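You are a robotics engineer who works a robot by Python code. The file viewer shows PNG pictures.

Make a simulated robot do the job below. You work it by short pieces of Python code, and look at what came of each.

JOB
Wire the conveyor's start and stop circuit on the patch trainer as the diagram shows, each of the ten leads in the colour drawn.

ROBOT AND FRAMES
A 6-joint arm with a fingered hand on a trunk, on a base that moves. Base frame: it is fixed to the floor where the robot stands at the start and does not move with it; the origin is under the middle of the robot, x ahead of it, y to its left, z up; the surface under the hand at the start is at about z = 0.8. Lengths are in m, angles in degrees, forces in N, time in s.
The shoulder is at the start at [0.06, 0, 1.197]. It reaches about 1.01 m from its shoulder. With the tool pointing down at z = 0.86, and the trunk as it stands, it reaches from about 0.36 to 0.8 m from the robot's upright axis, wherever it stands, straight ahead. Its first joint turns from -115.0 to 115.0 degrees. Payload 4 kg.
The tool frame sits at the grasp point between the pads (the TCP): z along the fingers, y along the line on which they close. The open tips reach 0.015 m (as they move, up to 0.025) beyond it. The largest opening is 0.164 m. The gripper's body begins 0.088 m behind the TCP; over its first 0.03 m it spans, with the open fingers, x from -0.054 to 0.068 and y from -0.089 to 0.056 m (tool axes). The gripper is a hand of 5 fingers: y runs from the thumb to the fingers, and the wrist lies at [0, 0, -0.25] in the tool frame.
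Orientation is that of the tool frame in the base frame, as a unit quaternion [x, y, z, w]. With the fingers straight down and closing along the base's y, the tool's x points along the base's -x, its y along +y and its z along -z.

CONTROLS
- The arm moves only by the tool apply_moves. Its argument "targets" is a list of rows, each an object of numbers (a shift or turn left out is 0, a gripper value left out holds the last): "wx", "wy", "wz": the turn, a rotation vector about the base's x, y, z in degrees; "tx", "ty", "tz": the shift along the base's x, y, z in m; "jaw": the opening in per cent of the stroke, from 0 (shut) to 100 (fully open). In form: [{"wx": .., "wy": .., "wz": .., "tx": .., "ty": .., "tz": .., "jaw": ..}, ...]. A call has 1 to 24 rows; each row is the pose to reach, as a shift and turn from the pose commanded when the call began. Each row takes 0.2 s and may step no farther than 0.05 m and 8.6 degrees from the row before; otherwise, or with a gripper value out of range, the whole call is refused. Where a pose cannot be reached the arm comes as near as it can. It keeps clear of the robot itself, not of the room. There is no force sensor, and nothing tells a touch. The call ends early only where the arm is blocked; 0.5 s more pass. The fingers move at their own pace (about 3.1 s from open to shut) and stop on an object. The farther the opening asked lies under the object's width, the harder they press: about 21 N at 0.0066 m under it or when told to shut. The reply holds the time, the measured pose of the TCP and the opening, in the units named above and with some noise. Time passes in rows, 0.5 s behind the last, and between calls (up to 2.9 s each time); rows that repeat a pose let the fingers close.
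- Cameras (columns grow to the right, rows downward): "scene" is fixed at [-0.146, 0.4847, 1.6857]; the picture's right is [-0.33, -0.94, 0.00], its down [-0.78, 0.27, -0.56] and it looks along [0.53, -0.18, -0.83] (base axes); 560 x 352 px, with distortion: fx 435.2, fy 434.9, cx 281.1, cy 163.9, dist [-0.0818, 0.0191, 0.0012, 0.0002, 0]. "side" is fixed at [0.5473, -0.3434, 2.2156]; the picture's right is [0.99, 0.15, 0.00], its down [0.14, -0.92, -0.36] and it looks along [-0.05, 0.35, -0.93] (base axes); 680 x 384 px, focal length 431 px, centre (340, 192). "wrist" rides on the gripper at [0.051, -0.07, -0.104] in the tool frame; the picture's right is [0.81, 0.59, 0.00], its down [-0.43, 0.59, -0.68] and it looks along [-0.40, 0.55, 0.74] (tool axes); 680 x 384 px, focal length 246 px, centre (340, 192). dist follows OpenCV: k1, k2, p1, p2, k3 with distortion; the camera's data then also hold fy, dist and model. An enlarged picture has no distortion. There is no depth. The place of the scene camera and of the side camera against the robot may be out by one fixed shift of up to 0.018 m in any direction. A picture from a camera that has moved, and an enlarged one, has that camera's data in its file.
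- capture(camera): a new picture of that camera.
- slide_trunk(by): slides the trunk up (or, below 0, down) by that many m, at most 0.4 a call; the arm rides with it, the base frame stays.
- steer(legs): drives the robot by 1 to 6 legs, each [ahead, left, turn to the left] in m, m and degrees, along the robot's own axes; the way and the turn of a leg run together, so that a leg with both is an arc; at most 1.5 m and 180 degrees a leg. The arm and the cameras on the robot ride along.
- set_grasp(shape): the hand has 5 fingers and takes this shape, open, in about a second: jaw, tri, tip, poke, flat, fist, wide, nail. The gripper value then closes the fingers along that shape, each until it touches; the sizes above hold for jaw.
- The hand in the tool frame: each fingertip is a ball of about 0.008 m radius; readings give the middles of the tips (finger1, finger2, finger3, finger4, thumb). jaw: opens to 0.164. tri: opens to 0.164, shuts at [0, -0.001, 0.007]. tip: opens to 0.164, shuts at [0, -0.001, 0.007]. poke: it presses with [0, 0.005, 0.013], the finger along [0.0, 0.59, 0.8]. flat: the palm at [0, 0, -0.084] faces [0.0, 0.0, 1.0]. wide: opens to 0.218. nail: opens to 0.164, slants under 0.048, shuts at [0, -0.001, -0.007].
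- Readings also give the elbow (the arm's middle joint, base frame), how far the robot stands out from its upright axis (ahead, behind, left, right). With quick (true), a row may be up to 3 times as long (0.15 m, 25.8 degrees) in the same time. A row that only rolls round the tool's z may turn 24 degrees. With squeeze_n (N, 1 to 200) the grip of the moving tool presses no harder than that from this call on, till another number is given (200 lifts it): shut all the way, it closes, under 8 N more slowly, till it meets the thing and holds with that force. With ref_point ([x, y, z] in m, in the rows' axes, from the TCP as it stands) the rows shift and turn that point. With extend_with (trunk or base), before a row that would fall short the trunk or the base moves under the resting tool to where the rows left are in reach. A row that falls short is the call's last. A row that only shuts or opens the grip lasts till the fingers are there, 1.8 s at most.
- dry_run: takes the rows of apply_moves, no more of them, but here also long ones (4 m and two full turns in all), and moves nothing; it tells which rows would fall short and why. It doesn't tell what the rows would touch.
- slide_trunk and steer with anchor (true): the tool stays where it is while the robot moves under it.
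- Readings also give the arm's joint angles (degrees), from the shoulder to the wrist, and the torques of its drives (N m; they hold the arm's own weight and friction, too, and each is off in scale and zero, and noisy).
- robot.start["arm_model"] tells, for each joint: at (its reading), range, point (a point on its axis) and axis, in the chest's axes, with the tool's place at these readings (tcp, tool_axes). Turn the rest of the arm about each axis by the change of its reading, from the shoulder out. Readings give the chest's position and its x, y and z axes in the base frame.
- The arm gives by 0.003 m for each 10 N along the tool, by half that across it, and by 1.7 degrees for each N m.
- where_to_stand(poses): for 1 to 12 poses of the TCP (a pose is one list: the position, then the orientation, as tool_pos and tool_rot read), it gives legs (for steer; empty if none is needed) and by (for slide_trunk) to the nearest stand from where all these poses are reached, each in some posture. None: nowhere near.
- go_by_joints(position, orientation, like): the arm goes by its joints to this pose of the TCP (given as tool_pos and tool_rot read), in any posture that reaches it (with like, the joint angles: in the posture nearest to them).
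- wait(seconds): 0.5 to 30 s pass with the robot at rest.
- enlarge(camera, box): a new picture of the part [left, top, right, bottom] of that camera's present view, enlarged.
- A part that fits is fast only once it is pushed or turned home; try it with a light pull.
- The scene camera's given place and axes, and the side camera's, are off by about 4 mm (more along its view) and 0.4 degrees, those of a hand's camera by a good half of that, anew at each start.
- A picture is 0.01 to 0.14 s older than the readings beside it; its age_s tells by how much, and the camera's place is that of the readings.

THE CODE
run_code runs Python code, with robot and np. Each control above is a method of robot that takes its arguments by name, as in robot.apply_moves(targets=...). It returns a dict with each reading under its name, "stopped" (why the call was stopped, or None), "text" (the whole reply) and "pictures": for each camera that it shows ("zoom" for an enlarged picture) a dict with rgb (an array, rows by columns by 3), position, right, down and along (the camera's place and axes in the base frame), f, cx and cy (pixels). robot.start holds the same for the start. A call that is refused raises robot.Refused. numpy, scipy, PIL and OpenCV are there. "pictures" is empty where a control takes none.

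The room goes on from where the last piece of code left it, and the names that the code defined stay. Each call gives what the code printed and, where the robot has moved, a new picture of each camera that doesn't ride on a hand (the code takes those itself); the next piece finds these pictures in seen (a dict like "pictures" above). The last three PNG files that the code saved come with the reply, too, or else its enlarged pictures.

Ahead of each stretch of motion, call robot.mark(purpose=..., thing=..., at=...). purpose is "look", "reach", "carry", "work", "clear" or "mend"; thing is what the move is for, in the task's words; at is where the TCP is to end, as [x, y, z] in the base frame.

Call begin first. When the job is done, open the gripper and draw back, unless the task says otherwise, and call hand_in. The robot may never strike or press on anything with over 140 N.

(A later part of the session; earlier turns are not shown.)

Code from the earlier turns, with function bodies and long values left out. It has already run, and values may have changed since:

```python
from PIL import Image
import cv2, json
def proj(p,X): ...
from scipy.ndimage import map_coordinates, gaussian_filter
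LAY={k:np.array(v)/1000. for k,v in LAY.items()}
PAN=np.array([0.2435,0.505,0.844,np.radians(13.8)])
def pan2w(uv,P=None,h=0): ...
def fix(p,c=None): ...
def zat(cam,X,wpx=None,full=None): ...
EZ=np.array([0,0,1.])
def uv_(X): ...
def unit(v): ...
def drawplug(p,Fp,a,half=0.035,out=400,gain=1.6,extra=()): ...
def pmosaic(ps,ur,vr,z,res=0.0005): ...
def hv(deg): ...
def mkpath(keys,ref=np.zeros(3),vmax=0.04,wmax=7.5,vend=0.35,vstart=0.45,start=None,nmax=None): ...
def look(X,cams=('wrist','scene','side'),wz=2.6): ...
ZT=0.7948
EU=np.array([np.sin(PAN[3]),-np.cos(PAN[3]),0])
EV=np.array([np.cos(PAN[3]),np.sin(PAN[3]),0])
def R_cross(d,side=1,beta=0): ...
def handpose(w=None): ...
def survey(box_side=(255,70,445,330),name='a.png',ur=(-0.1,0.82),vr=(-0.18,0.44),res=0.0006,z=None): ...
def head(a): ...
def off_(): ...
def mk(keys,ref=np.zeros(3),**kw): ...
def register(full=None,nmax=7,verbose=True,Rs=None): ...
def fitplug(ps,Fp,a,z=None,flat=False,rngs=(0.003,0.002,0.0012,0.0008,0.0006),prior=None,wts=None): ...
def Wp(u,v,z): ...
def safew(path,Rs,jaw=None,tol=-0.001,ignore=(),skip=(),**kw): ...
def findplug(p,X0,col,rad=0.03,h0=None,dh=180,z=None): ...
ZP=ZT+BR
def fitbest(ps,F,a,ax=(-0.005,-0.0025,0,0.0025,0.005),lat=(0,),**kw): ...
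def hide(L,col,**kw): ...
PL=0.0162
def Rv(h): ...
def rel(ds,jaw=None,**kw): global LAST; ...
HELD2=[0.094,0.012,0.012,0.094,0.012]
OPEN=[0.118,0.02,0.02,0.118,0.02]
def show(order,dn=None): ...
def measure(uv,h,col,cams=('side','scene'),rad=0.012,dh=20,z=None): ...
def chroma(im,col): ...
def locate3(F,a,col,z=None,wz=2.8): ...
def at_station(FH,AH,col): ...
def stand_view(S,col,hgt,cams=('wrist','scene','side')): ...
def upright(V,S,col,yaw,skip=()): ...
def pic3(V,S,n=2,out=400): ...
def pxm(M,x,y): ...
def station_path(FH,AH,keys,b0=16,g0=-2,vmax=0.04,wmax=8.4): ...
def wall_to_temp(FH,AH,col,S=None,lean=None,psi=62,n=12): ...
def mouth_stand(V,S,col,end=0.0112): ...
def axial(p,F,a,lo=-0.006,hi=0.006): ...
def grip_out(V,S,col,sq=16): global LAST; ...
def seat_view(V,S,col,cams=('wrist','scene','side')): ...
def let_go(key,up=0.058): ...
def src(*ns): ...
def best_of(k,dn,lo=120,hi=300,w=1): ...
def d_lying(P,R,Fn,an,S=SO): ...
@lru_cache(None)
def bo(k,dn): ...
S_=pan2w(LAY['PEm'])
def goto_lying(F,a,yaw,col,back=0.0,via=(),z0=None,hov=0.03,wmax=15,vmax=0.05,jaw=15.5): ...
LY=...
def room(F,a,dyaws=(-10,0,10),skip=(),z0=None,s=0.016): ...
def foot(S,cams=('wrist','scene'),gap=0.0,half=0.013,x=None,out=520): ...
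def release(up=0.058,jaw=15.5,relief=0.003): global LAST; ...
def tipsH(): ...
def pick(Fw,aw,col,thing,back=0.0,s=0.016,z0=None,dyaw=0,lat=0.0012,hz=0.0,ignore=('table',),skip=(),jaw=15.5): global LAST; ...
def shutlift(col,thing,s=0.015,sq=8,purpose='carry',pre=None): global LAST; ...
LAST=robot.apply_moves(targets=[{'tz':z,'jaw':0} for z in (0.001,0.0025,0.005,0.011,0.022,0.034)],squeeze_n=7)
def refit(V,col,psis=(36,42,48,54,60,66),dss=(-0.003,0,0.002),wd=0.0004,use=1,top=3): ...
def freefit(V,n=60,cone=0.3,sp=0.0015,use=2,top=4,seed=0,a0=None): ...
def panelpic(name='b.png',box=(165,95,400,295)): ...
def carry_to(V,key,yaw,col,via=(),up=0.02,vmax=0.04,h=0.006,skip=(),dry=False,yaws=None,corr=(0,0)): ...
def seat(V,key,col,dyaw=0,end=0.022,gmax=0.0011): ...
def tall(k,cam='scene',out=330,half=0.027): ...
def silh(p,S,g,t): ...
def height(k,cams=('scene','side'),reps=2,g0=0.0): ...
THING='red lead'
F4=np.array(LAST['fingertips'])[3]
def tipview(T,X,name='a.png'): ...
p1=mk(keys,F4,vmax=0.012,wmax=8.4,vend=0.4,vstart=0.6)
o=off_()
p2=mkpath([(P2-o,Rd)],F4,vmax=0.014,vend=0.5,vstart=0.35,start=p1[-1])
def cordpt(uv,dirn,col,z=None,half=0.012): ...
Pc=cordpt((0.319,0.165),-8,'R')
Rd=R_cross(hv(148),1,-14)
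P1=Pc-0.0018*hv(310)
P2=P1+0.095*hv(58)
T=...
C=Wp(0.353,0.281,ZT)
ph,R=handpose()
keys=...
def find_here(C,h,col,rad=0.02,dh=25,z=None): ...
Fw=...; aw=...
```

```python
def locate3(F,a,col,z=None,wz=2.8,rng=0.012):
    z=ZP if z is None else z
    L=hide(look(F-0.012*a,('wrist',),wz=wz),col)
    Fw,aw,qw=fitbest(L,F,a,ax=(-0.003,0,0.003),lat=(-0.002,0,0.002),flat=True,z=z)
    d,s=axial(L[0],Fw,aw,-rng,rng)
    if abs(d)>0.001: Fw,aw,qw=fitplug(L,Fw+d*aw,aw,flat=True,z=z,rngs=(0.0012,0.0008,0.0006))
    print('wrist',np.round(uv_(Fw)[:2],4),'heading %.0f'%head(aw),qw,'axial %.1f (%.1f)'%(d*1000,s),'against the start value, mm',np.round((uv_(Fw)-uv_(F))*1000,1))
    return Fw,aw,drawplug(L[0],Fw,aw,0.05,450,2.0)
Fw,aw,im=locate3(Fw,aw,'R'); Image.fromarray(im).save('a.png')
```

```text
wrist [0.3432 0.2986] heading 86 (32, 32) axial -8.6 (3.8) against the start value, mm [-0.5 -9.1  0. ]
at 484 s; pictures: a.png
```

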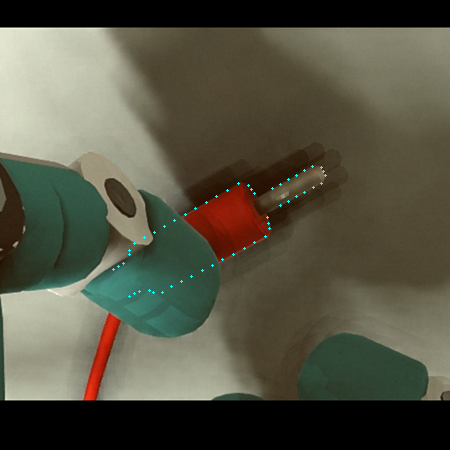

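```python
def take(Fw,aw,col,**kw):
    kw.setdefault('hz',0.0003)
    o=pick(Fw,aw,col,THING,**kw)
    if o is None: raise RuntimeError('path not run')
    im0,fh,ah,q=o; Image.fromarray(im0).save('a.png')
    if not(0.0135<fh[0]<0.0185 and abs(fh[1])<0.006 and abs(ah[1])<0.25 and q[0]>=25): print('look first'); return None,None
    FH,AH,im=shutlift(col,THING,fh[0]); Image.fromarray(im).save('b.png'); return FH,AH
FH,AH=take(Fw,aw,'R')
```

```text
rows 6 joint margin 33 chest 0.381 step 2 min q5 47 end [ 8. 68. 65.  0. 47. 86.] {'wall': 29, 'panel': 21, 'table': -4}
t 485.7 err mm [-0.8  0.3  1.2] deg 0.72 width 0.0253 q [7.8, 66.3, 0.0, 67.0, -0.1, 46.3, 86.0]
hand over surface 1.7 [-0.9  0.8  1.4] torques [-29.17, -1.36, -6.62] [-28.79, -1.17, -5.98]
plug in hand before shutting [16.   0.8 -4.7] heading 86 (53, 53)
shut 0.0115 486.4
lifted tips R [100.3  13.3  13.4  98.9  12.9] z [ 3.2 -6.9 -8.1  2.4 -7.4] az [ -18.   54.  129. -161.  -91.] tq [0.05, -27.72, -0.69, -6.16, 0.03, -0.06, -0.02]
0.0107
front [16.4 -1.1 -6. ] axis [ 0.999 -0.032 -0.011] psi -1 (46, 46) ['T s=16.2 d=12.4', 'f2 s=8.9 d=11.7', 'f3 s=25.2 d=11.0'] off chord 2.0 | tip [0.3431 0.3137] -11.0 over panel tilt 91.0
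at 488 s; pictures: scene, side, a.png, b.png
```

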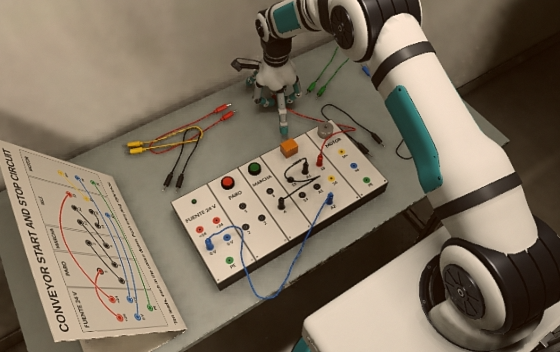

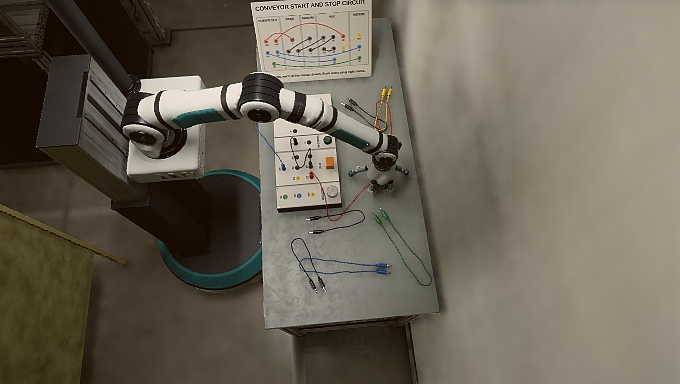

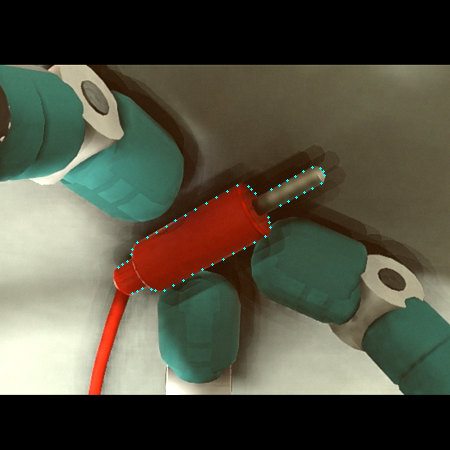

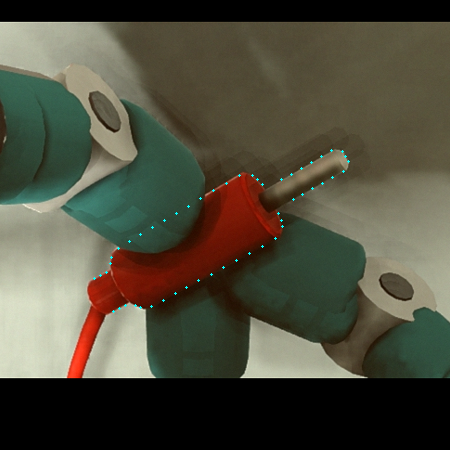

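```python
def to_hover(FH,AH,col,keys,**kw):
    path,K,ref=station_path(FH,AH,keys,**kw)
    if not safew(path,HELD2,jaw=0,squeeze_n=8): raise RuntimeError('path not run')
    F2,A2,im,x=at_station(FH,AH,col); Image.fromarray(im).save('b.png'); ph,R=handpose(); T=uv_(ph+x[:3]+R@(F2+PL*A2))
    if not(LAST['gripper_width']>0.009 and np.linalg.norm(F2-FH)<0.003 and abs(A2[2])<0.12 and 0.418<T[0]<0.425 and -0.073<T[1]<-0.063 and 0.002<PAN[2]-T[2]<0.0095):
        print('look first'); return dict(FH=F2,AH=A2)
    return wall_to_temp(F2,A2,col)
V=to_hover(FH,AH,'R',[(0.39,0.27,ZT+0.13,105,2),(0.50,0.2,ZT+0.19,140,5),(0.56,0.09,ZT+0.17,168,8),(0.55,-0.005,ZT+0.125,180,9),(0.515,-0.06,0.89,182,10)])
```

```text
rows 20 joint margin 9 chest 0.109 step 37 min q5 12 end [ 24.  33. 138. -87.  14.  62.] {'panel': 6, 'table': 3}
t 492.4 err mm [-0.7 -1.5  1.8] deg 0.41 width 0.0107 q [24.1, 32.1, 0.0, 137.8, -82.0, 13.8, 57.0]
front [16.6 -1.3 -7.2] axis [ 0.998 -0.029 -0.048] psi -3 (39, 40) ['T s=16.4 d=12.1', 'f2 s=9.8 d=12.3', 'f3 s=23.6 d=11.6'] off chord 1.5 | tip [ 0.4208 -0.0691] -6.5 over panel tilt 76.9
no sockets seen
tip [ 0.4208 -0.0691] 6.5 under the top
rows 9 joint margin 9 chest 0.114 step 10 min q5 11 end [ 27.  29. 137. -26.  12.  -2.] {'panel': 3, 'table': 2}
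t 495.3 err mm [-0.7  2.9 -0.6] deg 0.45 width 0.0096 q [26.4, 27.7, 0.0, 137.5, -25.8, 12.1, -1.4]
wrist tied to ['PEm'] shift [-0.5 -0.3 -0.4] [-0.    0.01 -0.  ] rms 0.0
front [7.  1.3 9. ] axis [0.599 0.122 0.792] psi 52 (24, 25) ['T s=19.4 d=11.7', 'f2 s=15.1 d=14.0', 'f3 s=21.4 d=12.0'] off chord 1.4 | tip [ 0.4162 -0.0656] -9.1 over panel tilt 31.6
190.47324426675726 tool x -159 tilt 9 jm 5 {'panel': 7, 'table': 10}
rows 9 joint margin 4 chest 0.108 step 20 min q5 12 end [  1.  28. 143. -85.  28.  61.] {'panel': 11, 'table': 26}
t 497.7 err mm [ 1.2 -0.4  1.2] deg 0.51 width 0.0096 q [1.8, 27.2, 0.0, 142.6, -82.4, 27.9, 58.1]
wrist tied to ['PEm', '14', '13'] shift [-0.1 -0.3  0.2] [-0. -0.  0.] rms 0.0
front [6.4 1.4 9.2] axis [0.603 0.115 0.789] psi 52 (36, 37) ['T s=19.0 d=12.1', 'f2 s=14.9 d=14.3', 'f3 s=21.2 d=11.6'] off chord 1.9 | tip [ 0.3724 -0.0511] 7.4 over panel tilt 9.6
at 498 s; pictures: scene, side, b.png, a.png
```

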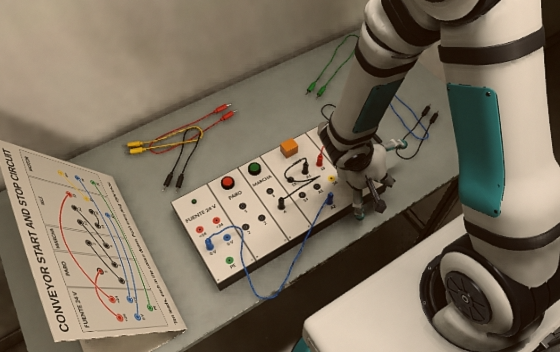

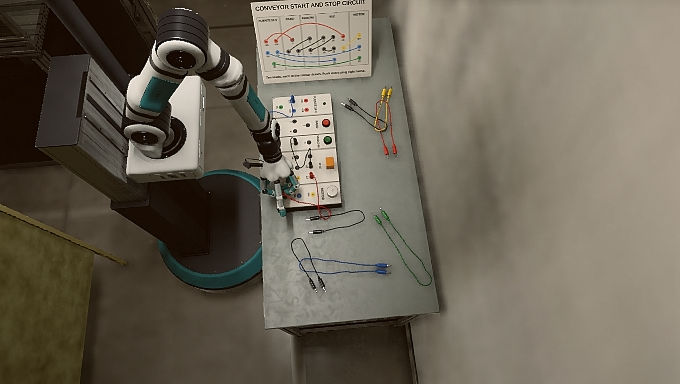

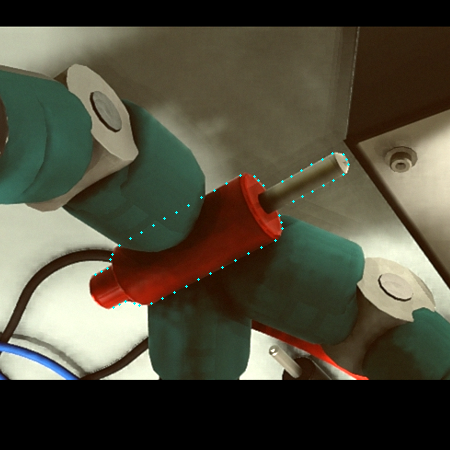

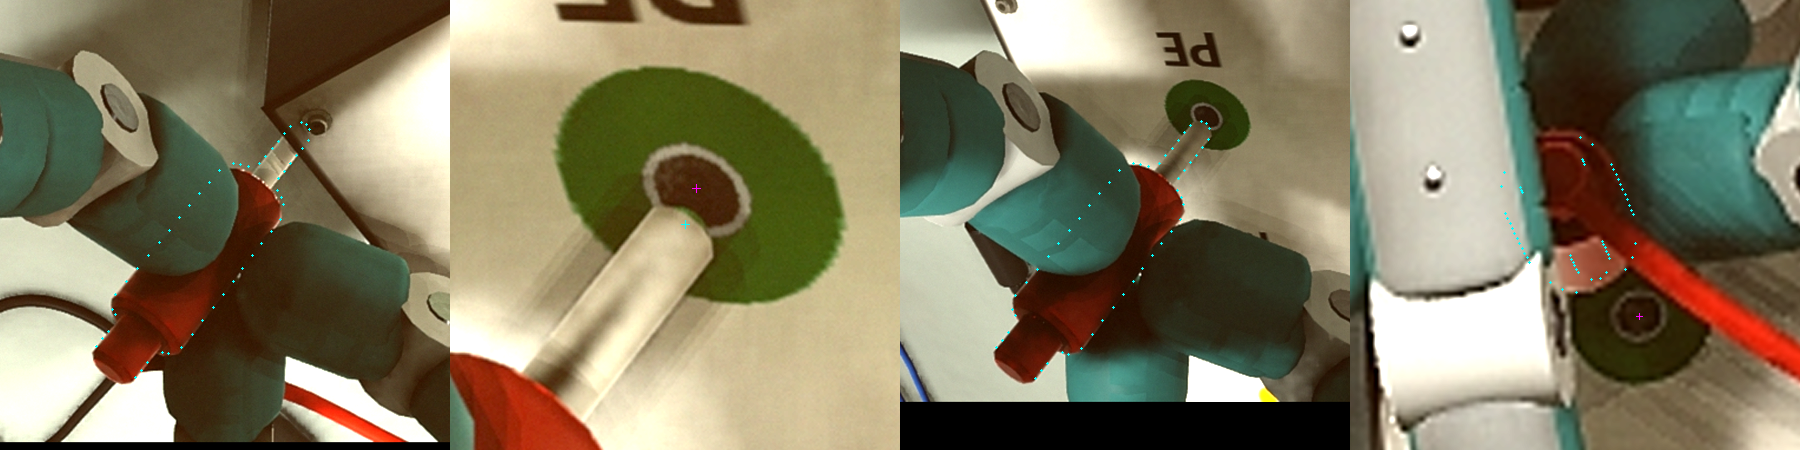

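```python
def stand_up(V,col,yaw=186,end=0.0116):
    V,im=mouth_stand(V,S_,col,end)
    if im is None: return V,False
    Image.fromarray(im).save('b.png')
    V2=upright(V,S_,col,yaw)
    if V2 is None: return V,False
    Image.fromarray(pic3(V2,S_,3)).save('a.png'); return V2,True
V,ok=stand_up(V,'R'); show(['+24r'])
```

```text
t 498.7 width 0.0096 
wrist tied to ['PEm', 'M+', '13'] shift [-1.7 -0.2 -1.1] [ 0.01 -0.01  0.01] rms 0.2
front [6.  1.5 8.8] axis [0.608 0.119 0.785] psi 52 (28, 29) ['T s=18.5 d=12.3', 'f2 s=14.3 d=14.3', 'f3 s=20.7 d=11.5'] off chord 2.0 | tip [ 0.3756 -0.0471] -2.4 over panel tilt 10.1
t 500.1 width 0.009 
wrist tied to ['PEm', 'M+', '13'] shift [-0.2 -0.2 -0.6] [-0.   -0.02  0.02] rms 0.3
front [ 4.1  1.4 10.3] axis [0.498 0.112 0.86 ] psi 59 (21, 22) ['T s=19.3 d=12.3', 'f2 s=15.6 d=13.6', 'f3 s=19.3 d=12.1'] off chord 1.5 | tip [ 0.3756 -0.047 ] -10.5 over panel tilt 2.7
rows 9 joint margin 6 chest 0.122 step 22 min q5 14 end [ 21.  27. 136.   0.  17. -27.] {'panel': 5, 'table': 15}
t 502.3 err mm [ 0.8 -1.  -2.4] deg 0.50 width 0.0242 q [20.8, 26.8, 0.0, 136.0, 0.3, 16.8, -27.4]
wrist tied to ['24', 'M+'] shift [-0.8 -1.1 -0.1] [-0.02  0.01 -0.01] rms 0.1
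front [-0.3 -0.6 16.4] axis [0.012 0.009 1.   ] psi 89 (30, 30) ['T s=23.8 d=19.6', 'f2 s=24.5 d=21.2', 'f3 s=23.5 d=19.8'] off chord -4.9 | tip [ 0.376  -0.0469] -10.3 over panel tilt 1.2
+24r 51-126(18@108) 156-222(17@192) 267-270(4@267) 300-339(13@330)
at 502 s; pictures: scene, side, b.png, a.png
```

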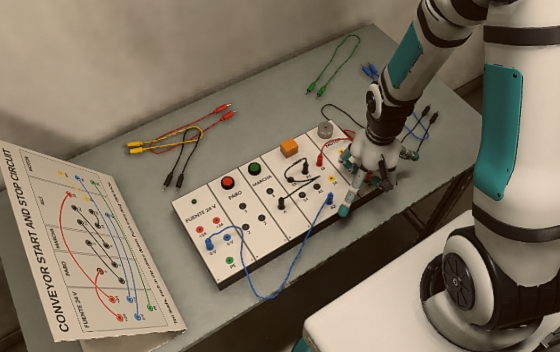

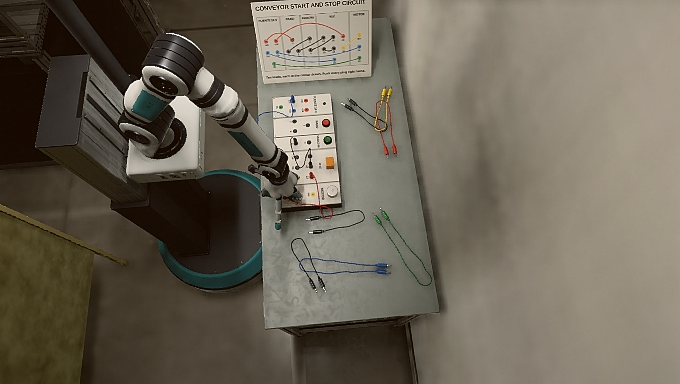

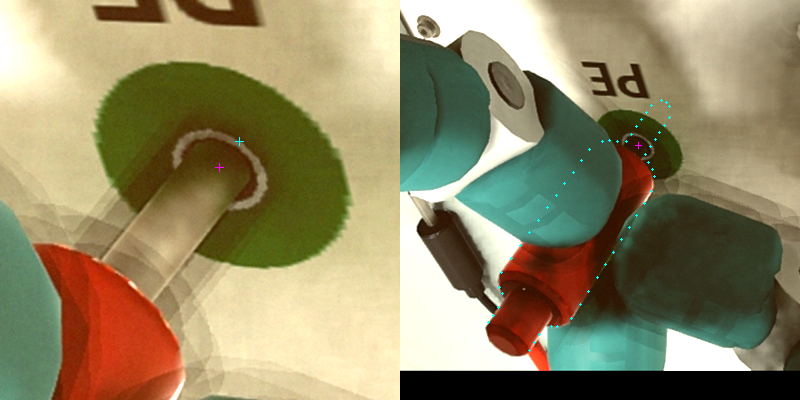

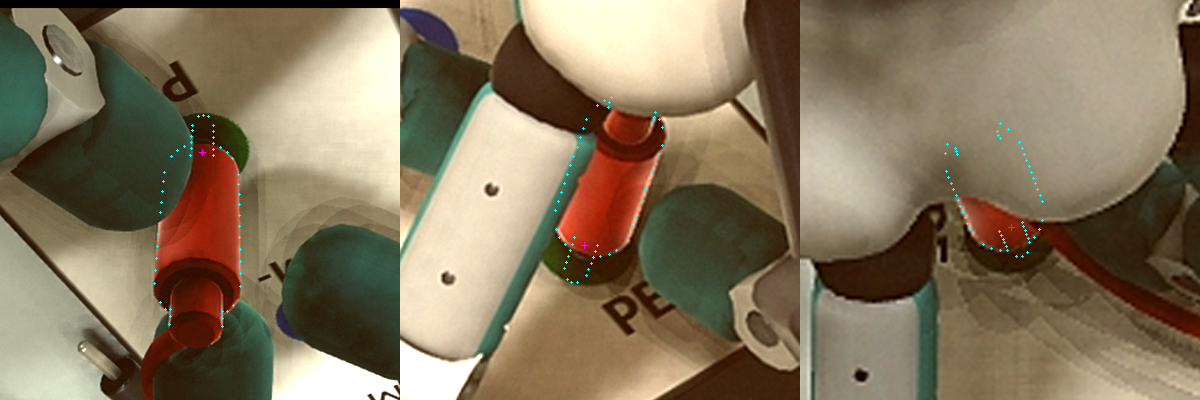

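```python
V=grip_out(V,S_,'R'); Image.fromarray(pic3(V,S_,2)).save('c.png')
assert V['q'][0]>=16 and 0.0052<LAST['gripper_width']<0.0078 and V['AH'][2]>0.997
via=[(0.395,0.0,0.14),(0.37,0.14,0.30),(0.22,0.25,0.30),(0.07,0.22,0.18),(0.04,0.11,0.085)]
V=carry_to(V,'+24r',190,'R',via=via,corr=(0.0015,0.001)); panelpic()
```

```text
centre [-0.6 -0.8  2.8]
shut 503.9 0.0063
t 505.0 width 0.0061 
wrist tied to ['PEm'] shift [-0.5 -1.3 -0.1] [-0.01  0.01 -0.01] rms 0.0
front [ 0.6  1.2 20.2] axis [0.02 0.02 1.  ] psi 88 ((27, 30), 'axial 0.2 4.2') ['T s=27.0 d=11.5', 'f2 s=26.8 d=11.3', 'f3 s=27.3 d=11.5'] off chord -3.5 | tip [ 0.375  -0.0469] 6.3 over panel tilt 2.0
rows 27 joint margin 8 chest 0.132 step 7 min q5 22 end [-26.  35. 115.  -0.  30.  16.] {'panel': 29, 'A2': 27, '0Vl': 25}
t 511.9 err mm [-3.  -0.7  1.9] deg 0.30 width 0.0057 q [-26.2, 33.7, 0.0, 115.5, 0.0, 31.0, 16.1]
wrist tied to ['0Vr', '+24l', '+24r', '14', '13', 'A1l', '24'] shift [-0.8  1.  -0.2] [ 0.03  0.01 -0.08] rms 0.2
front [ 0.7  1.2 20.1] axis [0.03  0.02  0.999] psi 88 ((29, 31), 'axial -0.0 5.0') ['T s=27.0 d=11.6', 'f2 s=26.7 d=11.4', 'f3 s=25.9 d=11.6'] off chord -3.6 | tip [0.0417 0.0465] 7.2 over panel tilt 1.8
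tip off the hole [ 1.6 -0.6  7.2]
at 512 s; pictures: scene, side, c.png, a.png, b.png
```

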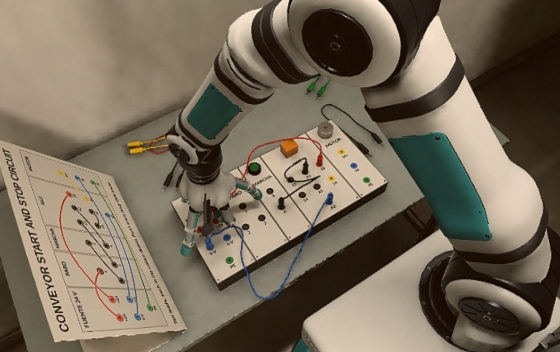

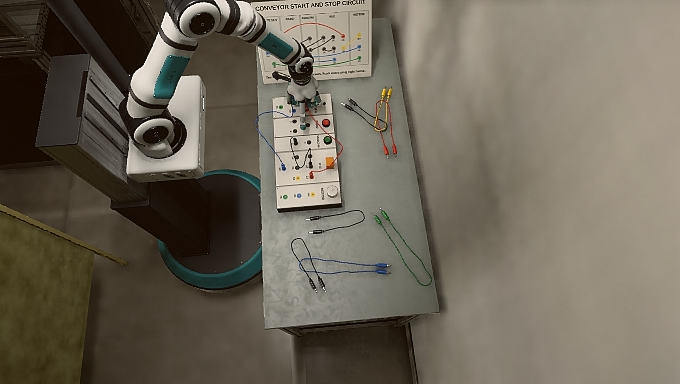

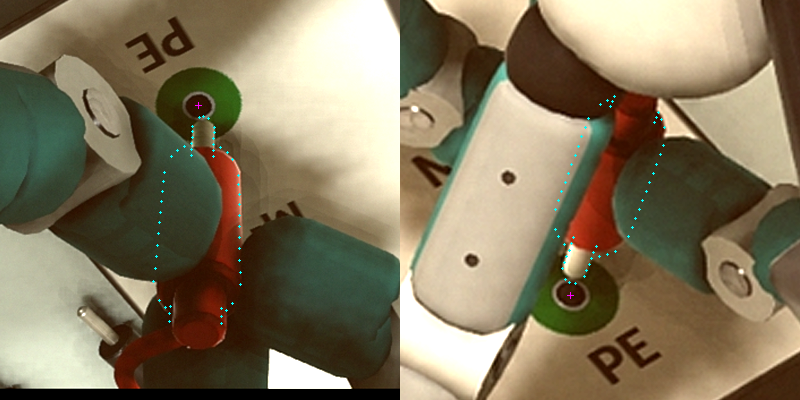

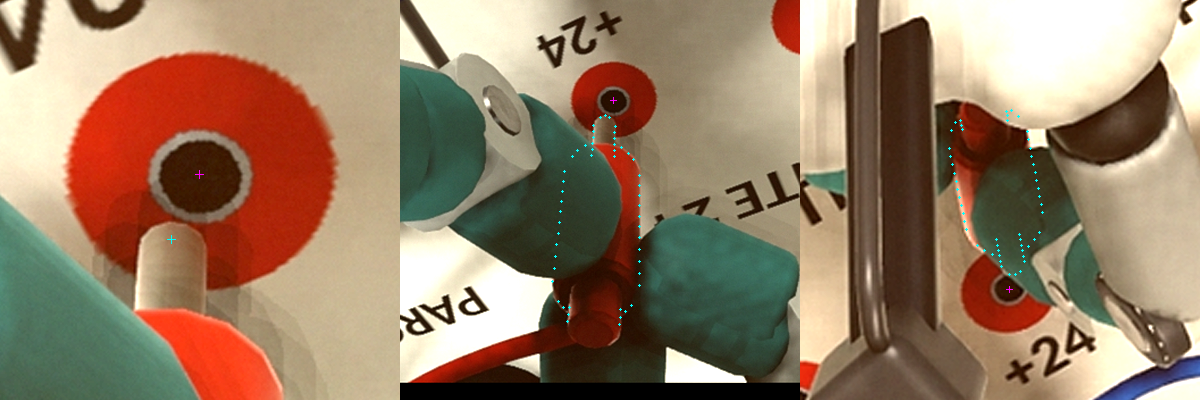

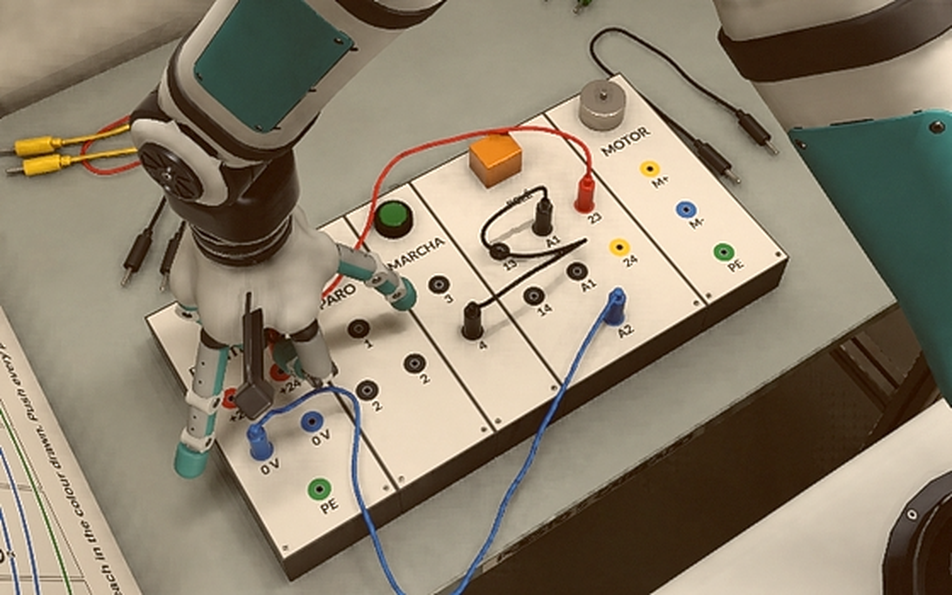

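```python
V=seat(V,'+24r','R'); ts=survey(name='c.png',ur=(-0.05,0.72),vr=(-0.17,0.36))
```

```text
t 514.2 width 0.0068 
wrist tied to ['0Vr', '+24l', '2r', '14', '13', 'A1l', '24'] shift [-0.9  0.5 -0.4] [ 0.02 -0.04 -0.01] rms 0.2
front [ 0.6 -0.8 17.6] axis [-0.    -0.001  1.   ] psi 90 (14, 16) ['T s=26.1 d=9.7', 'f2 s=25.5 d=10.7', 'f3 s=24.2 d=12.2'] off chord -3.6 | tip [0.04   0.0471] -15.7 over panel tilt 0.3
gap under the body 0.5 mm, hand over panel 18.2
[0.12, -16.21, -0.79, -3.7, 0.03, -1.02, 0.0]
arm gave 3.8 mm
t 515.8 width 0.0262
at 516 s; pictures: scene, side, a.png, b.png, c.png
```

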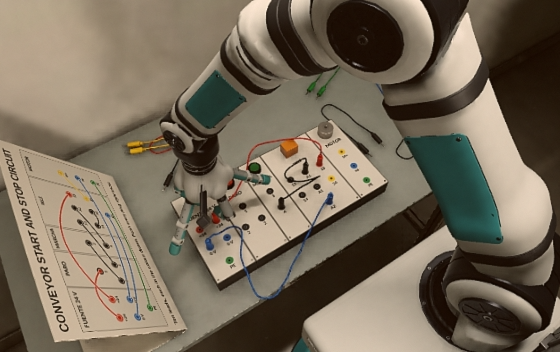

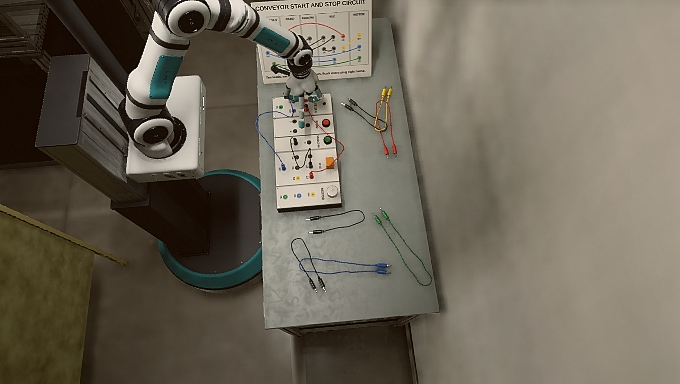

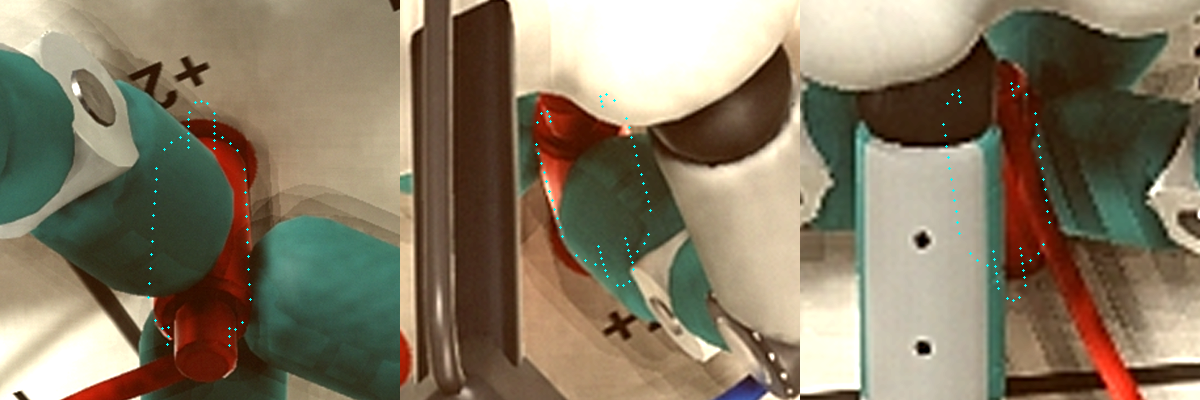

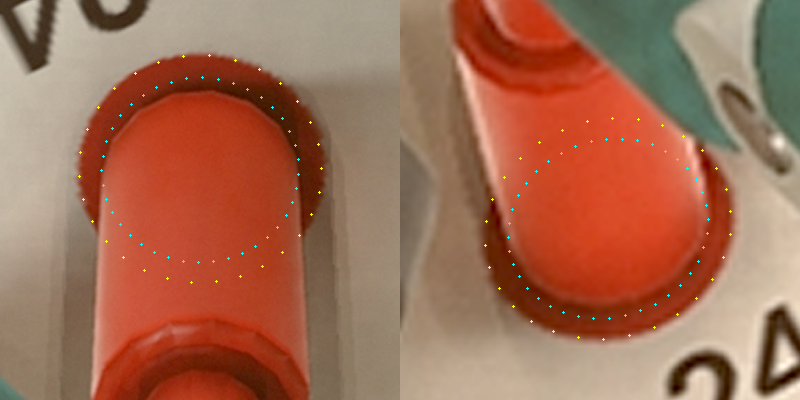

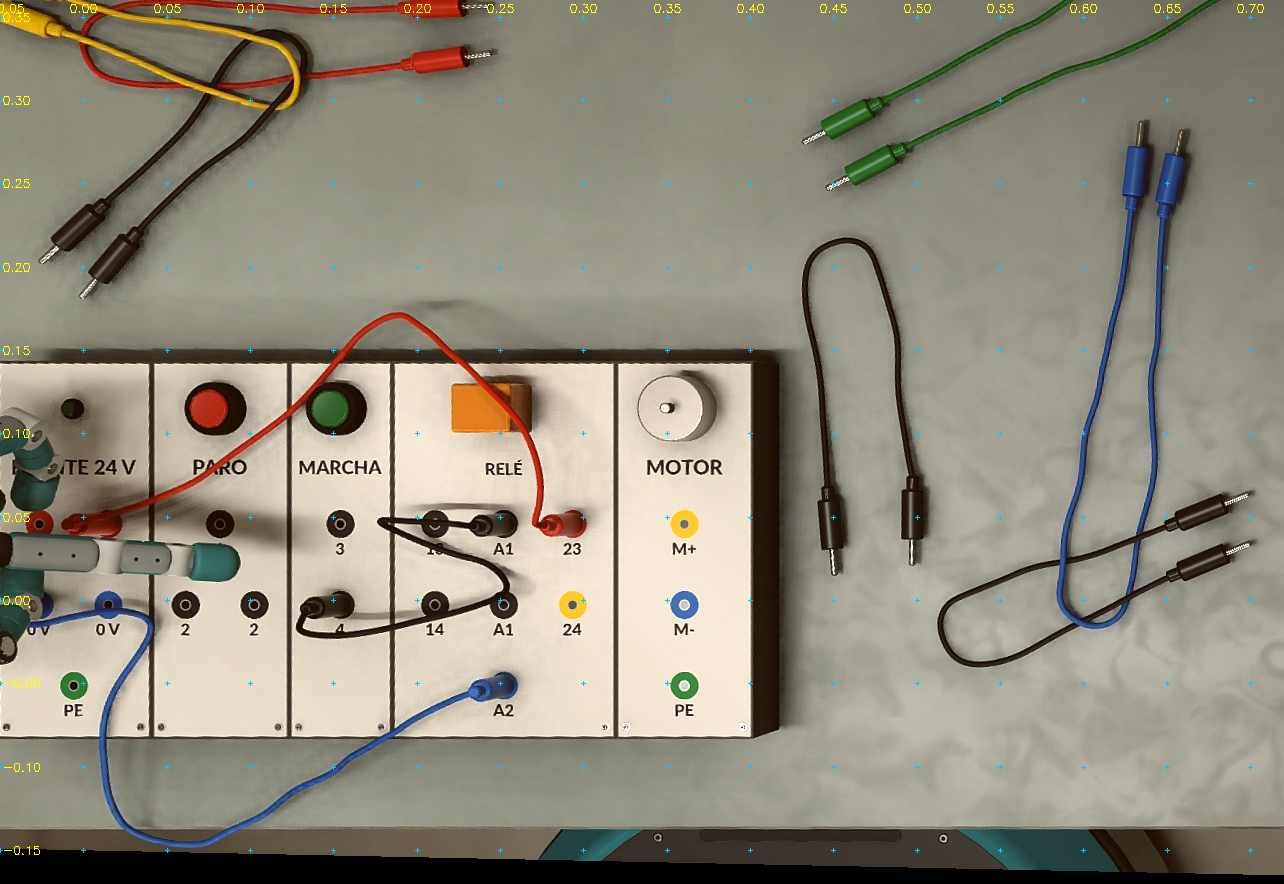

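```python
for g0 in (0,0.001,0.002): print(height('+24r',('scene',),g0=g0), height('+24r',g0=g0))
S=pan2w(LAY['+24r']); Vs=stand_view(S,'R',0.001); print('wrist gap',(Vs['F']-S)[2]*1000)
Image.fromarray(np.hstack([tall('+24r','scene',450,0.021),tall('+24r','side',450,0.021),drawplug(Vs['L'][0],S,-EZ,0.025,450,2.0)])).save('a.png')
```

```text
(np.float64(3.2287223442480824), array([ 1.5589, -0.2134]), [[17, 7, 4, 4]], 0.2057069307162704) (np.float64(1.2256896170680947), array([1.6127, 1.0428]), [[17, 7, 4, 4], [14, 7, 8, 11]], 0.18672533166036914)
(np.float64(2.8452889505999743), array([1.7405, 0.0054]), [[17, 6, 4, 4]], 0.13683701231328307) (np.float64(1.197842966542936), array([1.6263, 1.0723]), [[17, 7, 4, 4], [14, 7, 8, 11]], 0.19786834153640093)
(np.float64(3.124669552510517), array([ 1.7041, -0.1472]), [[17, 7, 4, 4]], 0.17078674470012672) (np.float64(1.172507419859678), array([1.6099, 1.0568]), [[17, 7, 4, 4], [14, 7, 8, 11]], 0.18656912605510823)
wrist tied to ['0Vr', '+24l', '2l', '14', 'A1l', '24', 'M-'] shift [-0.9 -0.1  0.1] [0.03 0.02 0.  ] rms 0.1
front [ 0.7  2.2 75. ] axis [ 0.004 -0.013  1.   ] psi 89 (24, 25) ['T s=81.5 d=24.1', 'f2 s=81.6 d=19.1', 'f3 s=82.7 d=18.6'] off chord -7.8 | tip [0.0402 0.0469] -15.8 over panel tilt 0.9
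wrist gap 0.37335080931266695
at 516 s; pictures: a.png
```

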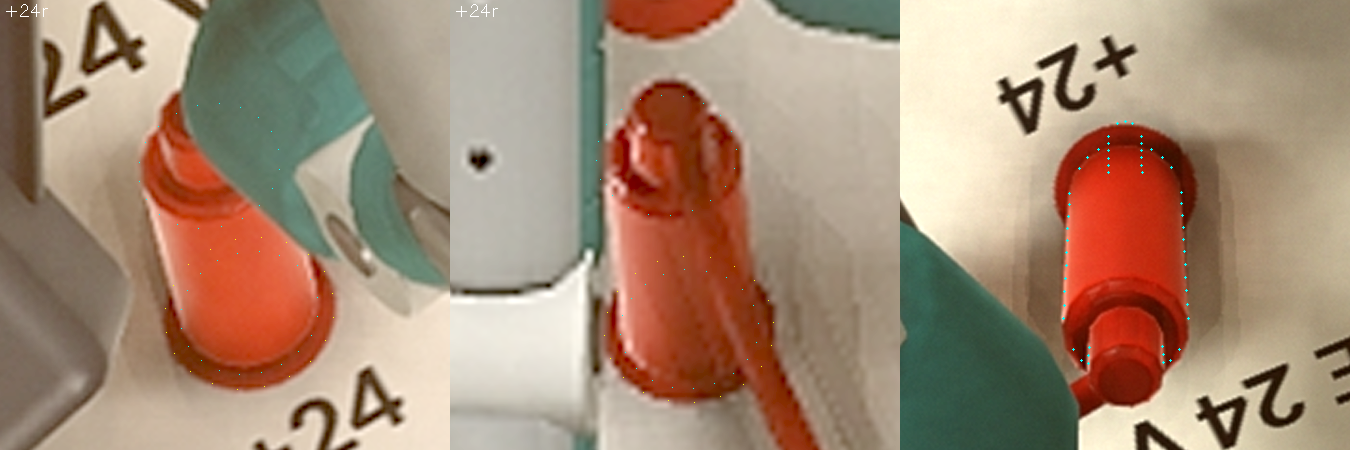

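```python
def press_again(key,col,gap=0.0015,over=0.0085,yaw=None):
    global LAST
    S=pan2w(LAY[key]); x,_=register(verbose=False); ph,R=handpose(); d=S+(gap+0.0172)*EZ-(ph+x[:3])
    robot.mark(purpose='mend',thing=THING+': push the plug fully home in socket '+key.rstrip('lrufm'),at=list(map(float,S+0.016*EZ)))
    n=max(3,int(np.ceil(-d[2]/0.018))); rel([d*[1,1,t] for t in np.r_[np.linspace(0,0.9,n+1)[1:],1]]+[d,d-0.003*EZ,d-0.006*EZ,d-(over+gap)*EZ],jaw=[15]*(n+1)+[0]*4,squeeze_n=21)
    V=seat_view(dict(FH=np.array([0,0,0.016]),AH=unit([0.01,0.005,1])),S,col); print(LAST['joint torques'],'arm gave %.1f'%((V['ph'][2]-PAN[2]-0.0172+over)*1000))
    Image.fromarray(foot(S,out=400)).save('a.png'); return V
V=press_again('+24r','R')
```

```text
t 518.9 width 0.0113 
wrist tied to ['0Vr', '+24l', '2r', '13', 'A1l', 'M+'] shift [0.  1.4 0.2] [-0.01  0.01 -0.08] rms 0.2
front [-0.4 -2.9 15. ] axis [0.012 0.004 1.   ] psi 89 (18, 19) ['T s=24.3 d=12.1', 'f2 s=22.2 d=10.7', 'f3 s=23.7 d=13.7'] off chord -2.4 | tip [0.0401 0.0471] -16.3 over panel tilt 0.5
gap under the body -0.1 mm, hand over panel 14.9
[0.27, -14.42, -1.19, -2.06, -0.18, -0.68, 0.09] arm gave 6.2
at 519 s; pictures: scene, side, a.png
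```

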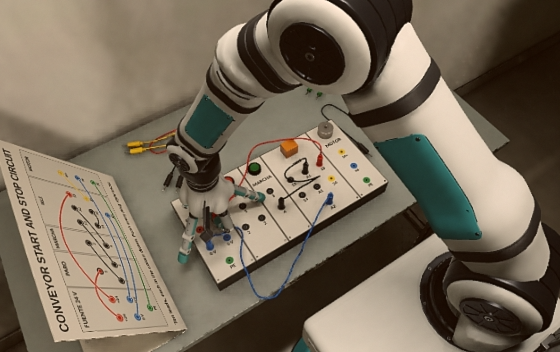

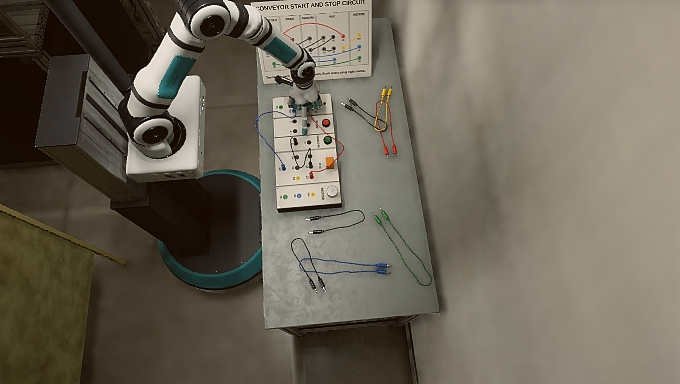

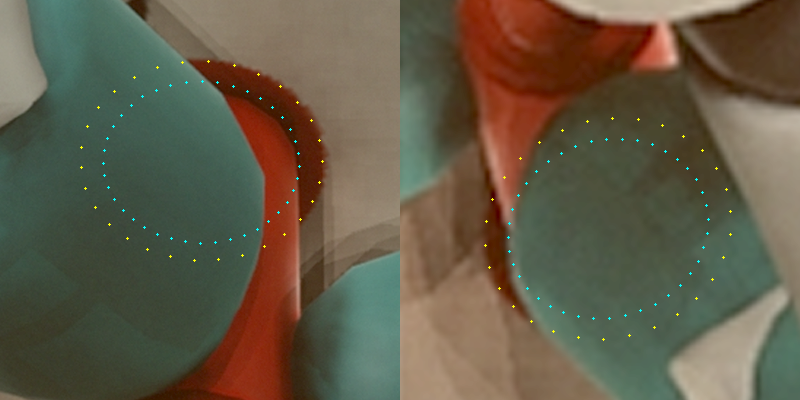

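```python
let_go('+24r',0.065); print(height('+24r'),height('+24r',('scene',))); Image.fromarray(foot(S,out=400)).save('a.png')
```

```text
t 520.6 width 0.0256
(np.float64(-1.6145606546342595), array([0.1995, 0.5022]), [[17, 4, 5, 3], [11, 6, 6, 7]], 0.16730770346715362) (np.float64(-1.9055625783219388), array([-0.0098,  0.3003]), [[17, 4, 5, 2]], 0.15856807980653997)
at 521 s; pictures: scene, side, a.png
```

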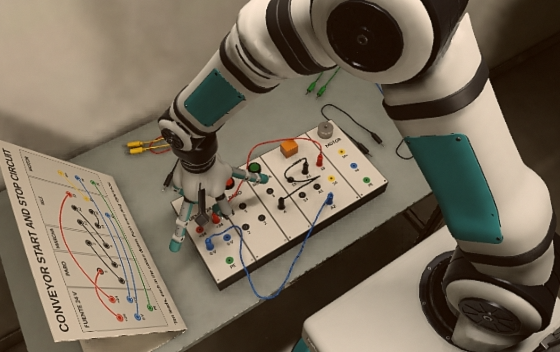

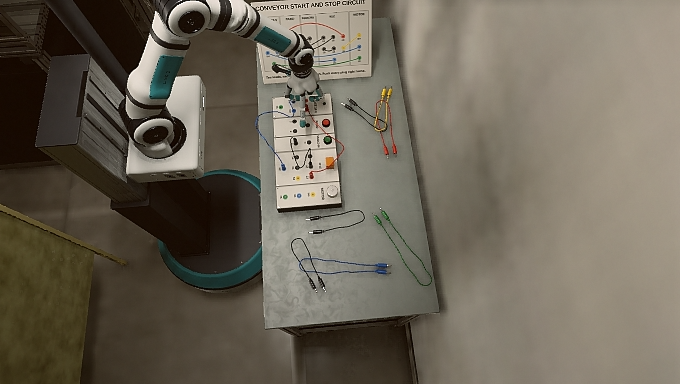

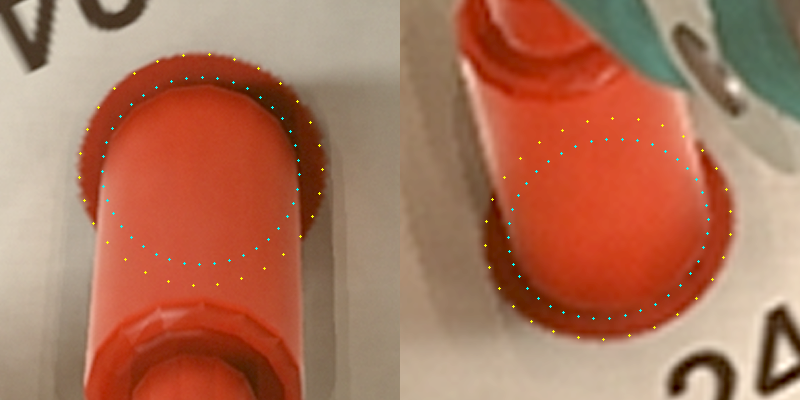

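```python
def cordmap(ur,vr,col='K',zr=(0.002,0.075),res=0.0005,name='a.png',extra=()):
    """plane sweep of a cord's colour in both fixed cameras; colour = height"""
    X0=Wp(np.mean(ur),np.mean(vr),PAN[2]+0.02); ps=[fix(zat(c,X0,w)) for c,w in (('scene',None),('side',None))]+list(extra); ms=[]
    for p in ps:
        I=np.asarray(p['rgb']).astype(np.float32)
        m=(I.max(2)<0.42*np.percentile(I.max(2),80)) if col=='K' else chroma(np.asarray(p['rgb']),col)>0.5
        m=m.astype(np.uint8); big=cv2.dilate(cv2.morphologyEx(m,cv2.MORPH_OPEN,cv2.getStructuringElement(cv2.MORPH_ELLIPSE,(13,13))),np.ones((3,3)))
        d=cv2.distanceTransform(m,cv2.DIST_L2,5); ms.append(((d>=1.9)&(big==0)).astype(np.float32))
    us=np.arange(ur[0],ur[1],res); vs=np.arange(vr[1],vr[0],-res); O=pan2w((0,0)); base=pmosaic([ps[1]],ur,vr,PAN[2],res)//2+100; base=base.astype(np.uint8); pts=[]
    for z in np.arange(zr[0],zr[1],0.001):
        X=O+us[None,:,None]*EU+vs[:,None,None]*EV+z*EZ; ok=np.ones(X.shape[:2],bool)
        for p,m in zip(ps,ms):
            uv=proj(p,X); ok&=cv2.remap(m,uv[...,0].astype(np.float32),uv[...,1].astype(np.float32),cv2.INTER_LINEAR)>0.5
        base[ok]=cv2.applyColorMap(np.array([[int(255*z/zr[1])]],np.uint8),cv2.COLORMAP_JET)[0,0][::-1]; i,j=np.nonzero(ok); pts.append(np.c_[us[j],vs[i],np.full(len(i),z)])
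    for z in np.arange(0,zr[1],0.01):
        y=int(base.shape[0]-10-z*1500); cv2.putText(base,'%d'%round(z*1000),(base.shape[1]-22,y),0,0.4,tuple(int(c) for c in cv2.applyColorMap(np.array([[int(255*z/zr[1])]],np.uint8),cv2.COLORMAP_JET)[0,0][::-1]),1)
    Image.fromarray(base).save(name); return np.vstack(pts)
pts=cordmap((0.15,0.33),(-0.05,0.08),res=0.00025)
X0=Wp(0.24,0.015,PAN[2]+0.02); Image.fromarray(np.hstack([zat('scene',X0)['rgb'][:350],zat('side',X0)['rgb'][:350]])).save('b.png')
show(['A1l','14','3','2l','2r','13']); print(); show(['14','A1l'])
```

```text
A1l 90-90(2@90) 120-120(3@120) 240-270(15@264)
14 24-27(2@24) 153-159(4@159) 192-204(10@198) 336-348(10@342)
3 96-96(3@96) 210-210(2@210) 252-270(16@258)
2l 81-150(18@138) 174-174(3@174) 210-213(6@213) 237-243(6@240) 297-330(12@315) 354-357(6@357)
2r 3-9(9@6) 30-33(3@33) 147-153(5@150) 183-186(5@186)
13 153-156(3@156)

14 24-36(7@30) 120-159(15@132) 192-204(10@198) 252-252(2@252) 285-288(6@285) 336-348(10@342)
A1l 120-120(3@120) 261-270(5@267)
at 521 s; pictures: a.png, b.png
```

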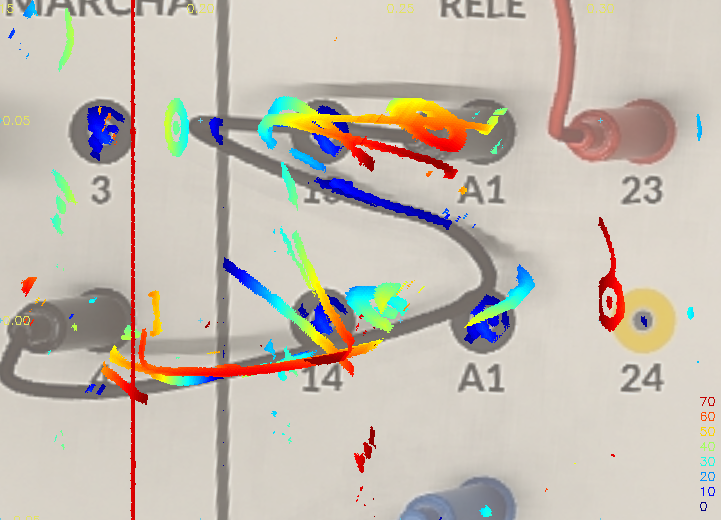

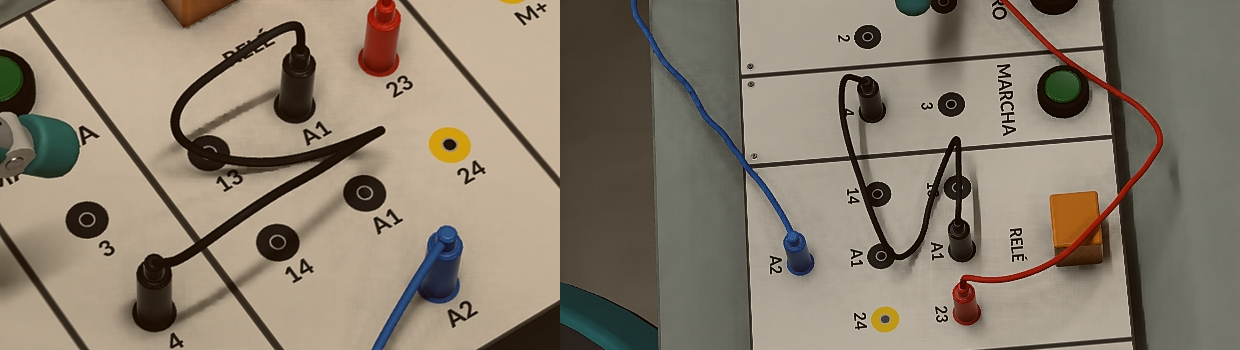

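```python
THING='black lead'
F,a,im=measure((0.497,0.053),-90,'K'); Fn,an,im2=measure((0.448,0.046),-86,'K'); Image.fromarray(np.hstack([im,im2])).save('b.png')
LY['Kb1']=(tuple(uv_(Fn)[:2]),head(an)); room(F,a,dyaws=(-8,0,8),skip=('Kb2',))
Fw,aw=goto_lying(F,a,head(a)%360,'K',via=[(0.17,0.05,PAN[2]+0.115,210),(0.38,0.055,PAN[2]+0.11,255)],hov=0.034)
```

```text
plug [0.4978 0.0367] heading -90 (69, 89) [0.96, 0.77] 2
plug [0.4511 0.0311] heading -87 (20, 34) [0.9, 0.63] 1
-8 {'panel': 16, 'Kb1': -3} q [  30.   49.  107.    0.   25. -112.] 40 spare tips [[0.516, -0.062], [0.548, 0.158]]
0 {'Kb1': -1} q [  30.   49.  107.    0.   25. -120.] 40 spare tips [[0.532, -0.058], [0.533, 0.164]]
8 {'panel': 16, 'Kb1': 1} q [  30.   49.  107.    0.   25. -128.] 40 spare tips [[0.547, -0.053], [0.517, 0.167]]
rows 14 joint margin 23 chest 0.178 step 17 min q5 28 end [  30.   44.  108.    0.   28. -120.] {}
t 524.3 err mm [ 3.5 -1.2 -3.6] deg 0.13 width 0.0256 q [30.0, 44.1, 0.0, 108.1, 0.3, 27.6, -120.3]
wrist [0.4986 0.0357] heading -89 (20, 24) axial 1.4 (2.0) against the start value, mm [ 0.8 -1.  -0. ]
at 524 s; pictures: scene, side, b.png, a.png
```

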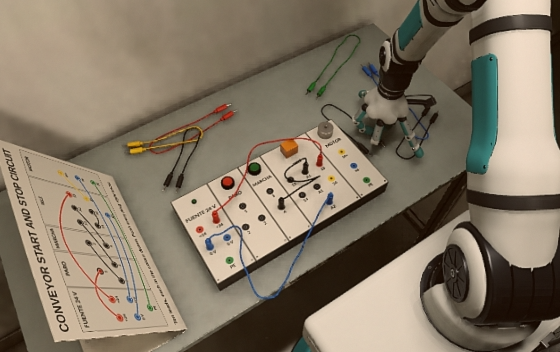

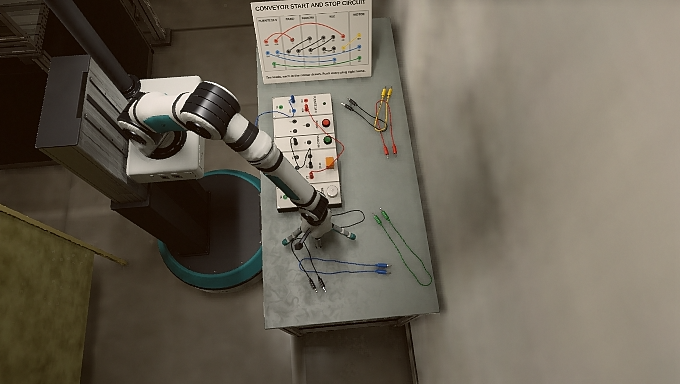

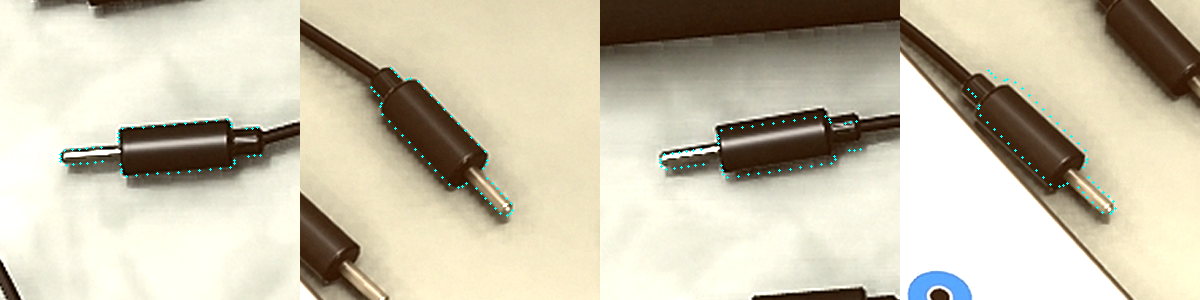

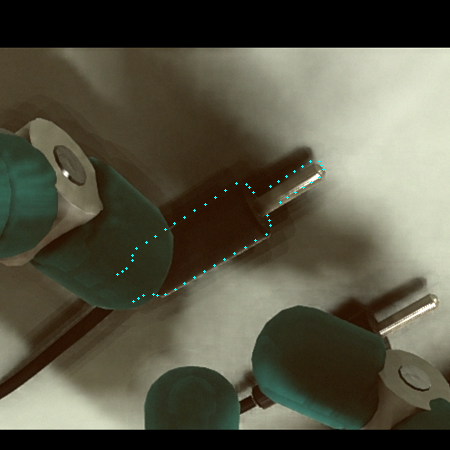

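```python
FH,AH=take(0.5*(Fw+F),aw,'K',dyaw=2)
```

```text
rows 5 joint margin 39 chest 0.226 step 1 min q5 24 end [  30.   49.  107.    0.   24. -123.] {'panel': 19, 'table': -4}
t 525.8 err mm [-0.6  2.3  1.4] deg 0.16 width 0.0256 q [29.8, 47.7, 0.0, 107.4, 0.2, 25.0, -122.7]
hand over surface 2.3 [-0.1  2.4  2. ] torques [-22.88, -1.16, -3.65] [-22.36, -1.13, -3.75]
plug in hand before shutting [14.8 -2.6 -4.1] heading -92 (27, 29)
shut 0.0112 527.1
lifted tips R [96.3 12.8 13.8 94.6 13.1] z [ 4.1 -7.6 -8.2  5.7 -7.5] az [ -19.   58.  126. -162.  -88.] tq [-0.13, -21.36, -1.08, -4.41, 0.06, 0.01, -0.02]
0.0113
front [16.1 -1.3 -5.3] axis [ 0.999 -0.021 -0.045] psi -3 (31, 34) ['T s=15.3 d=12.4', 'f2 s=9.4 d=12.3', 'f3 s=24.4 d=12.6'] off chord 3.5 | tip [0.4962 0.0195] -8.2 over panel tilt 92.7
at 528 s; pictures: scene, side, a.png, b.png
```

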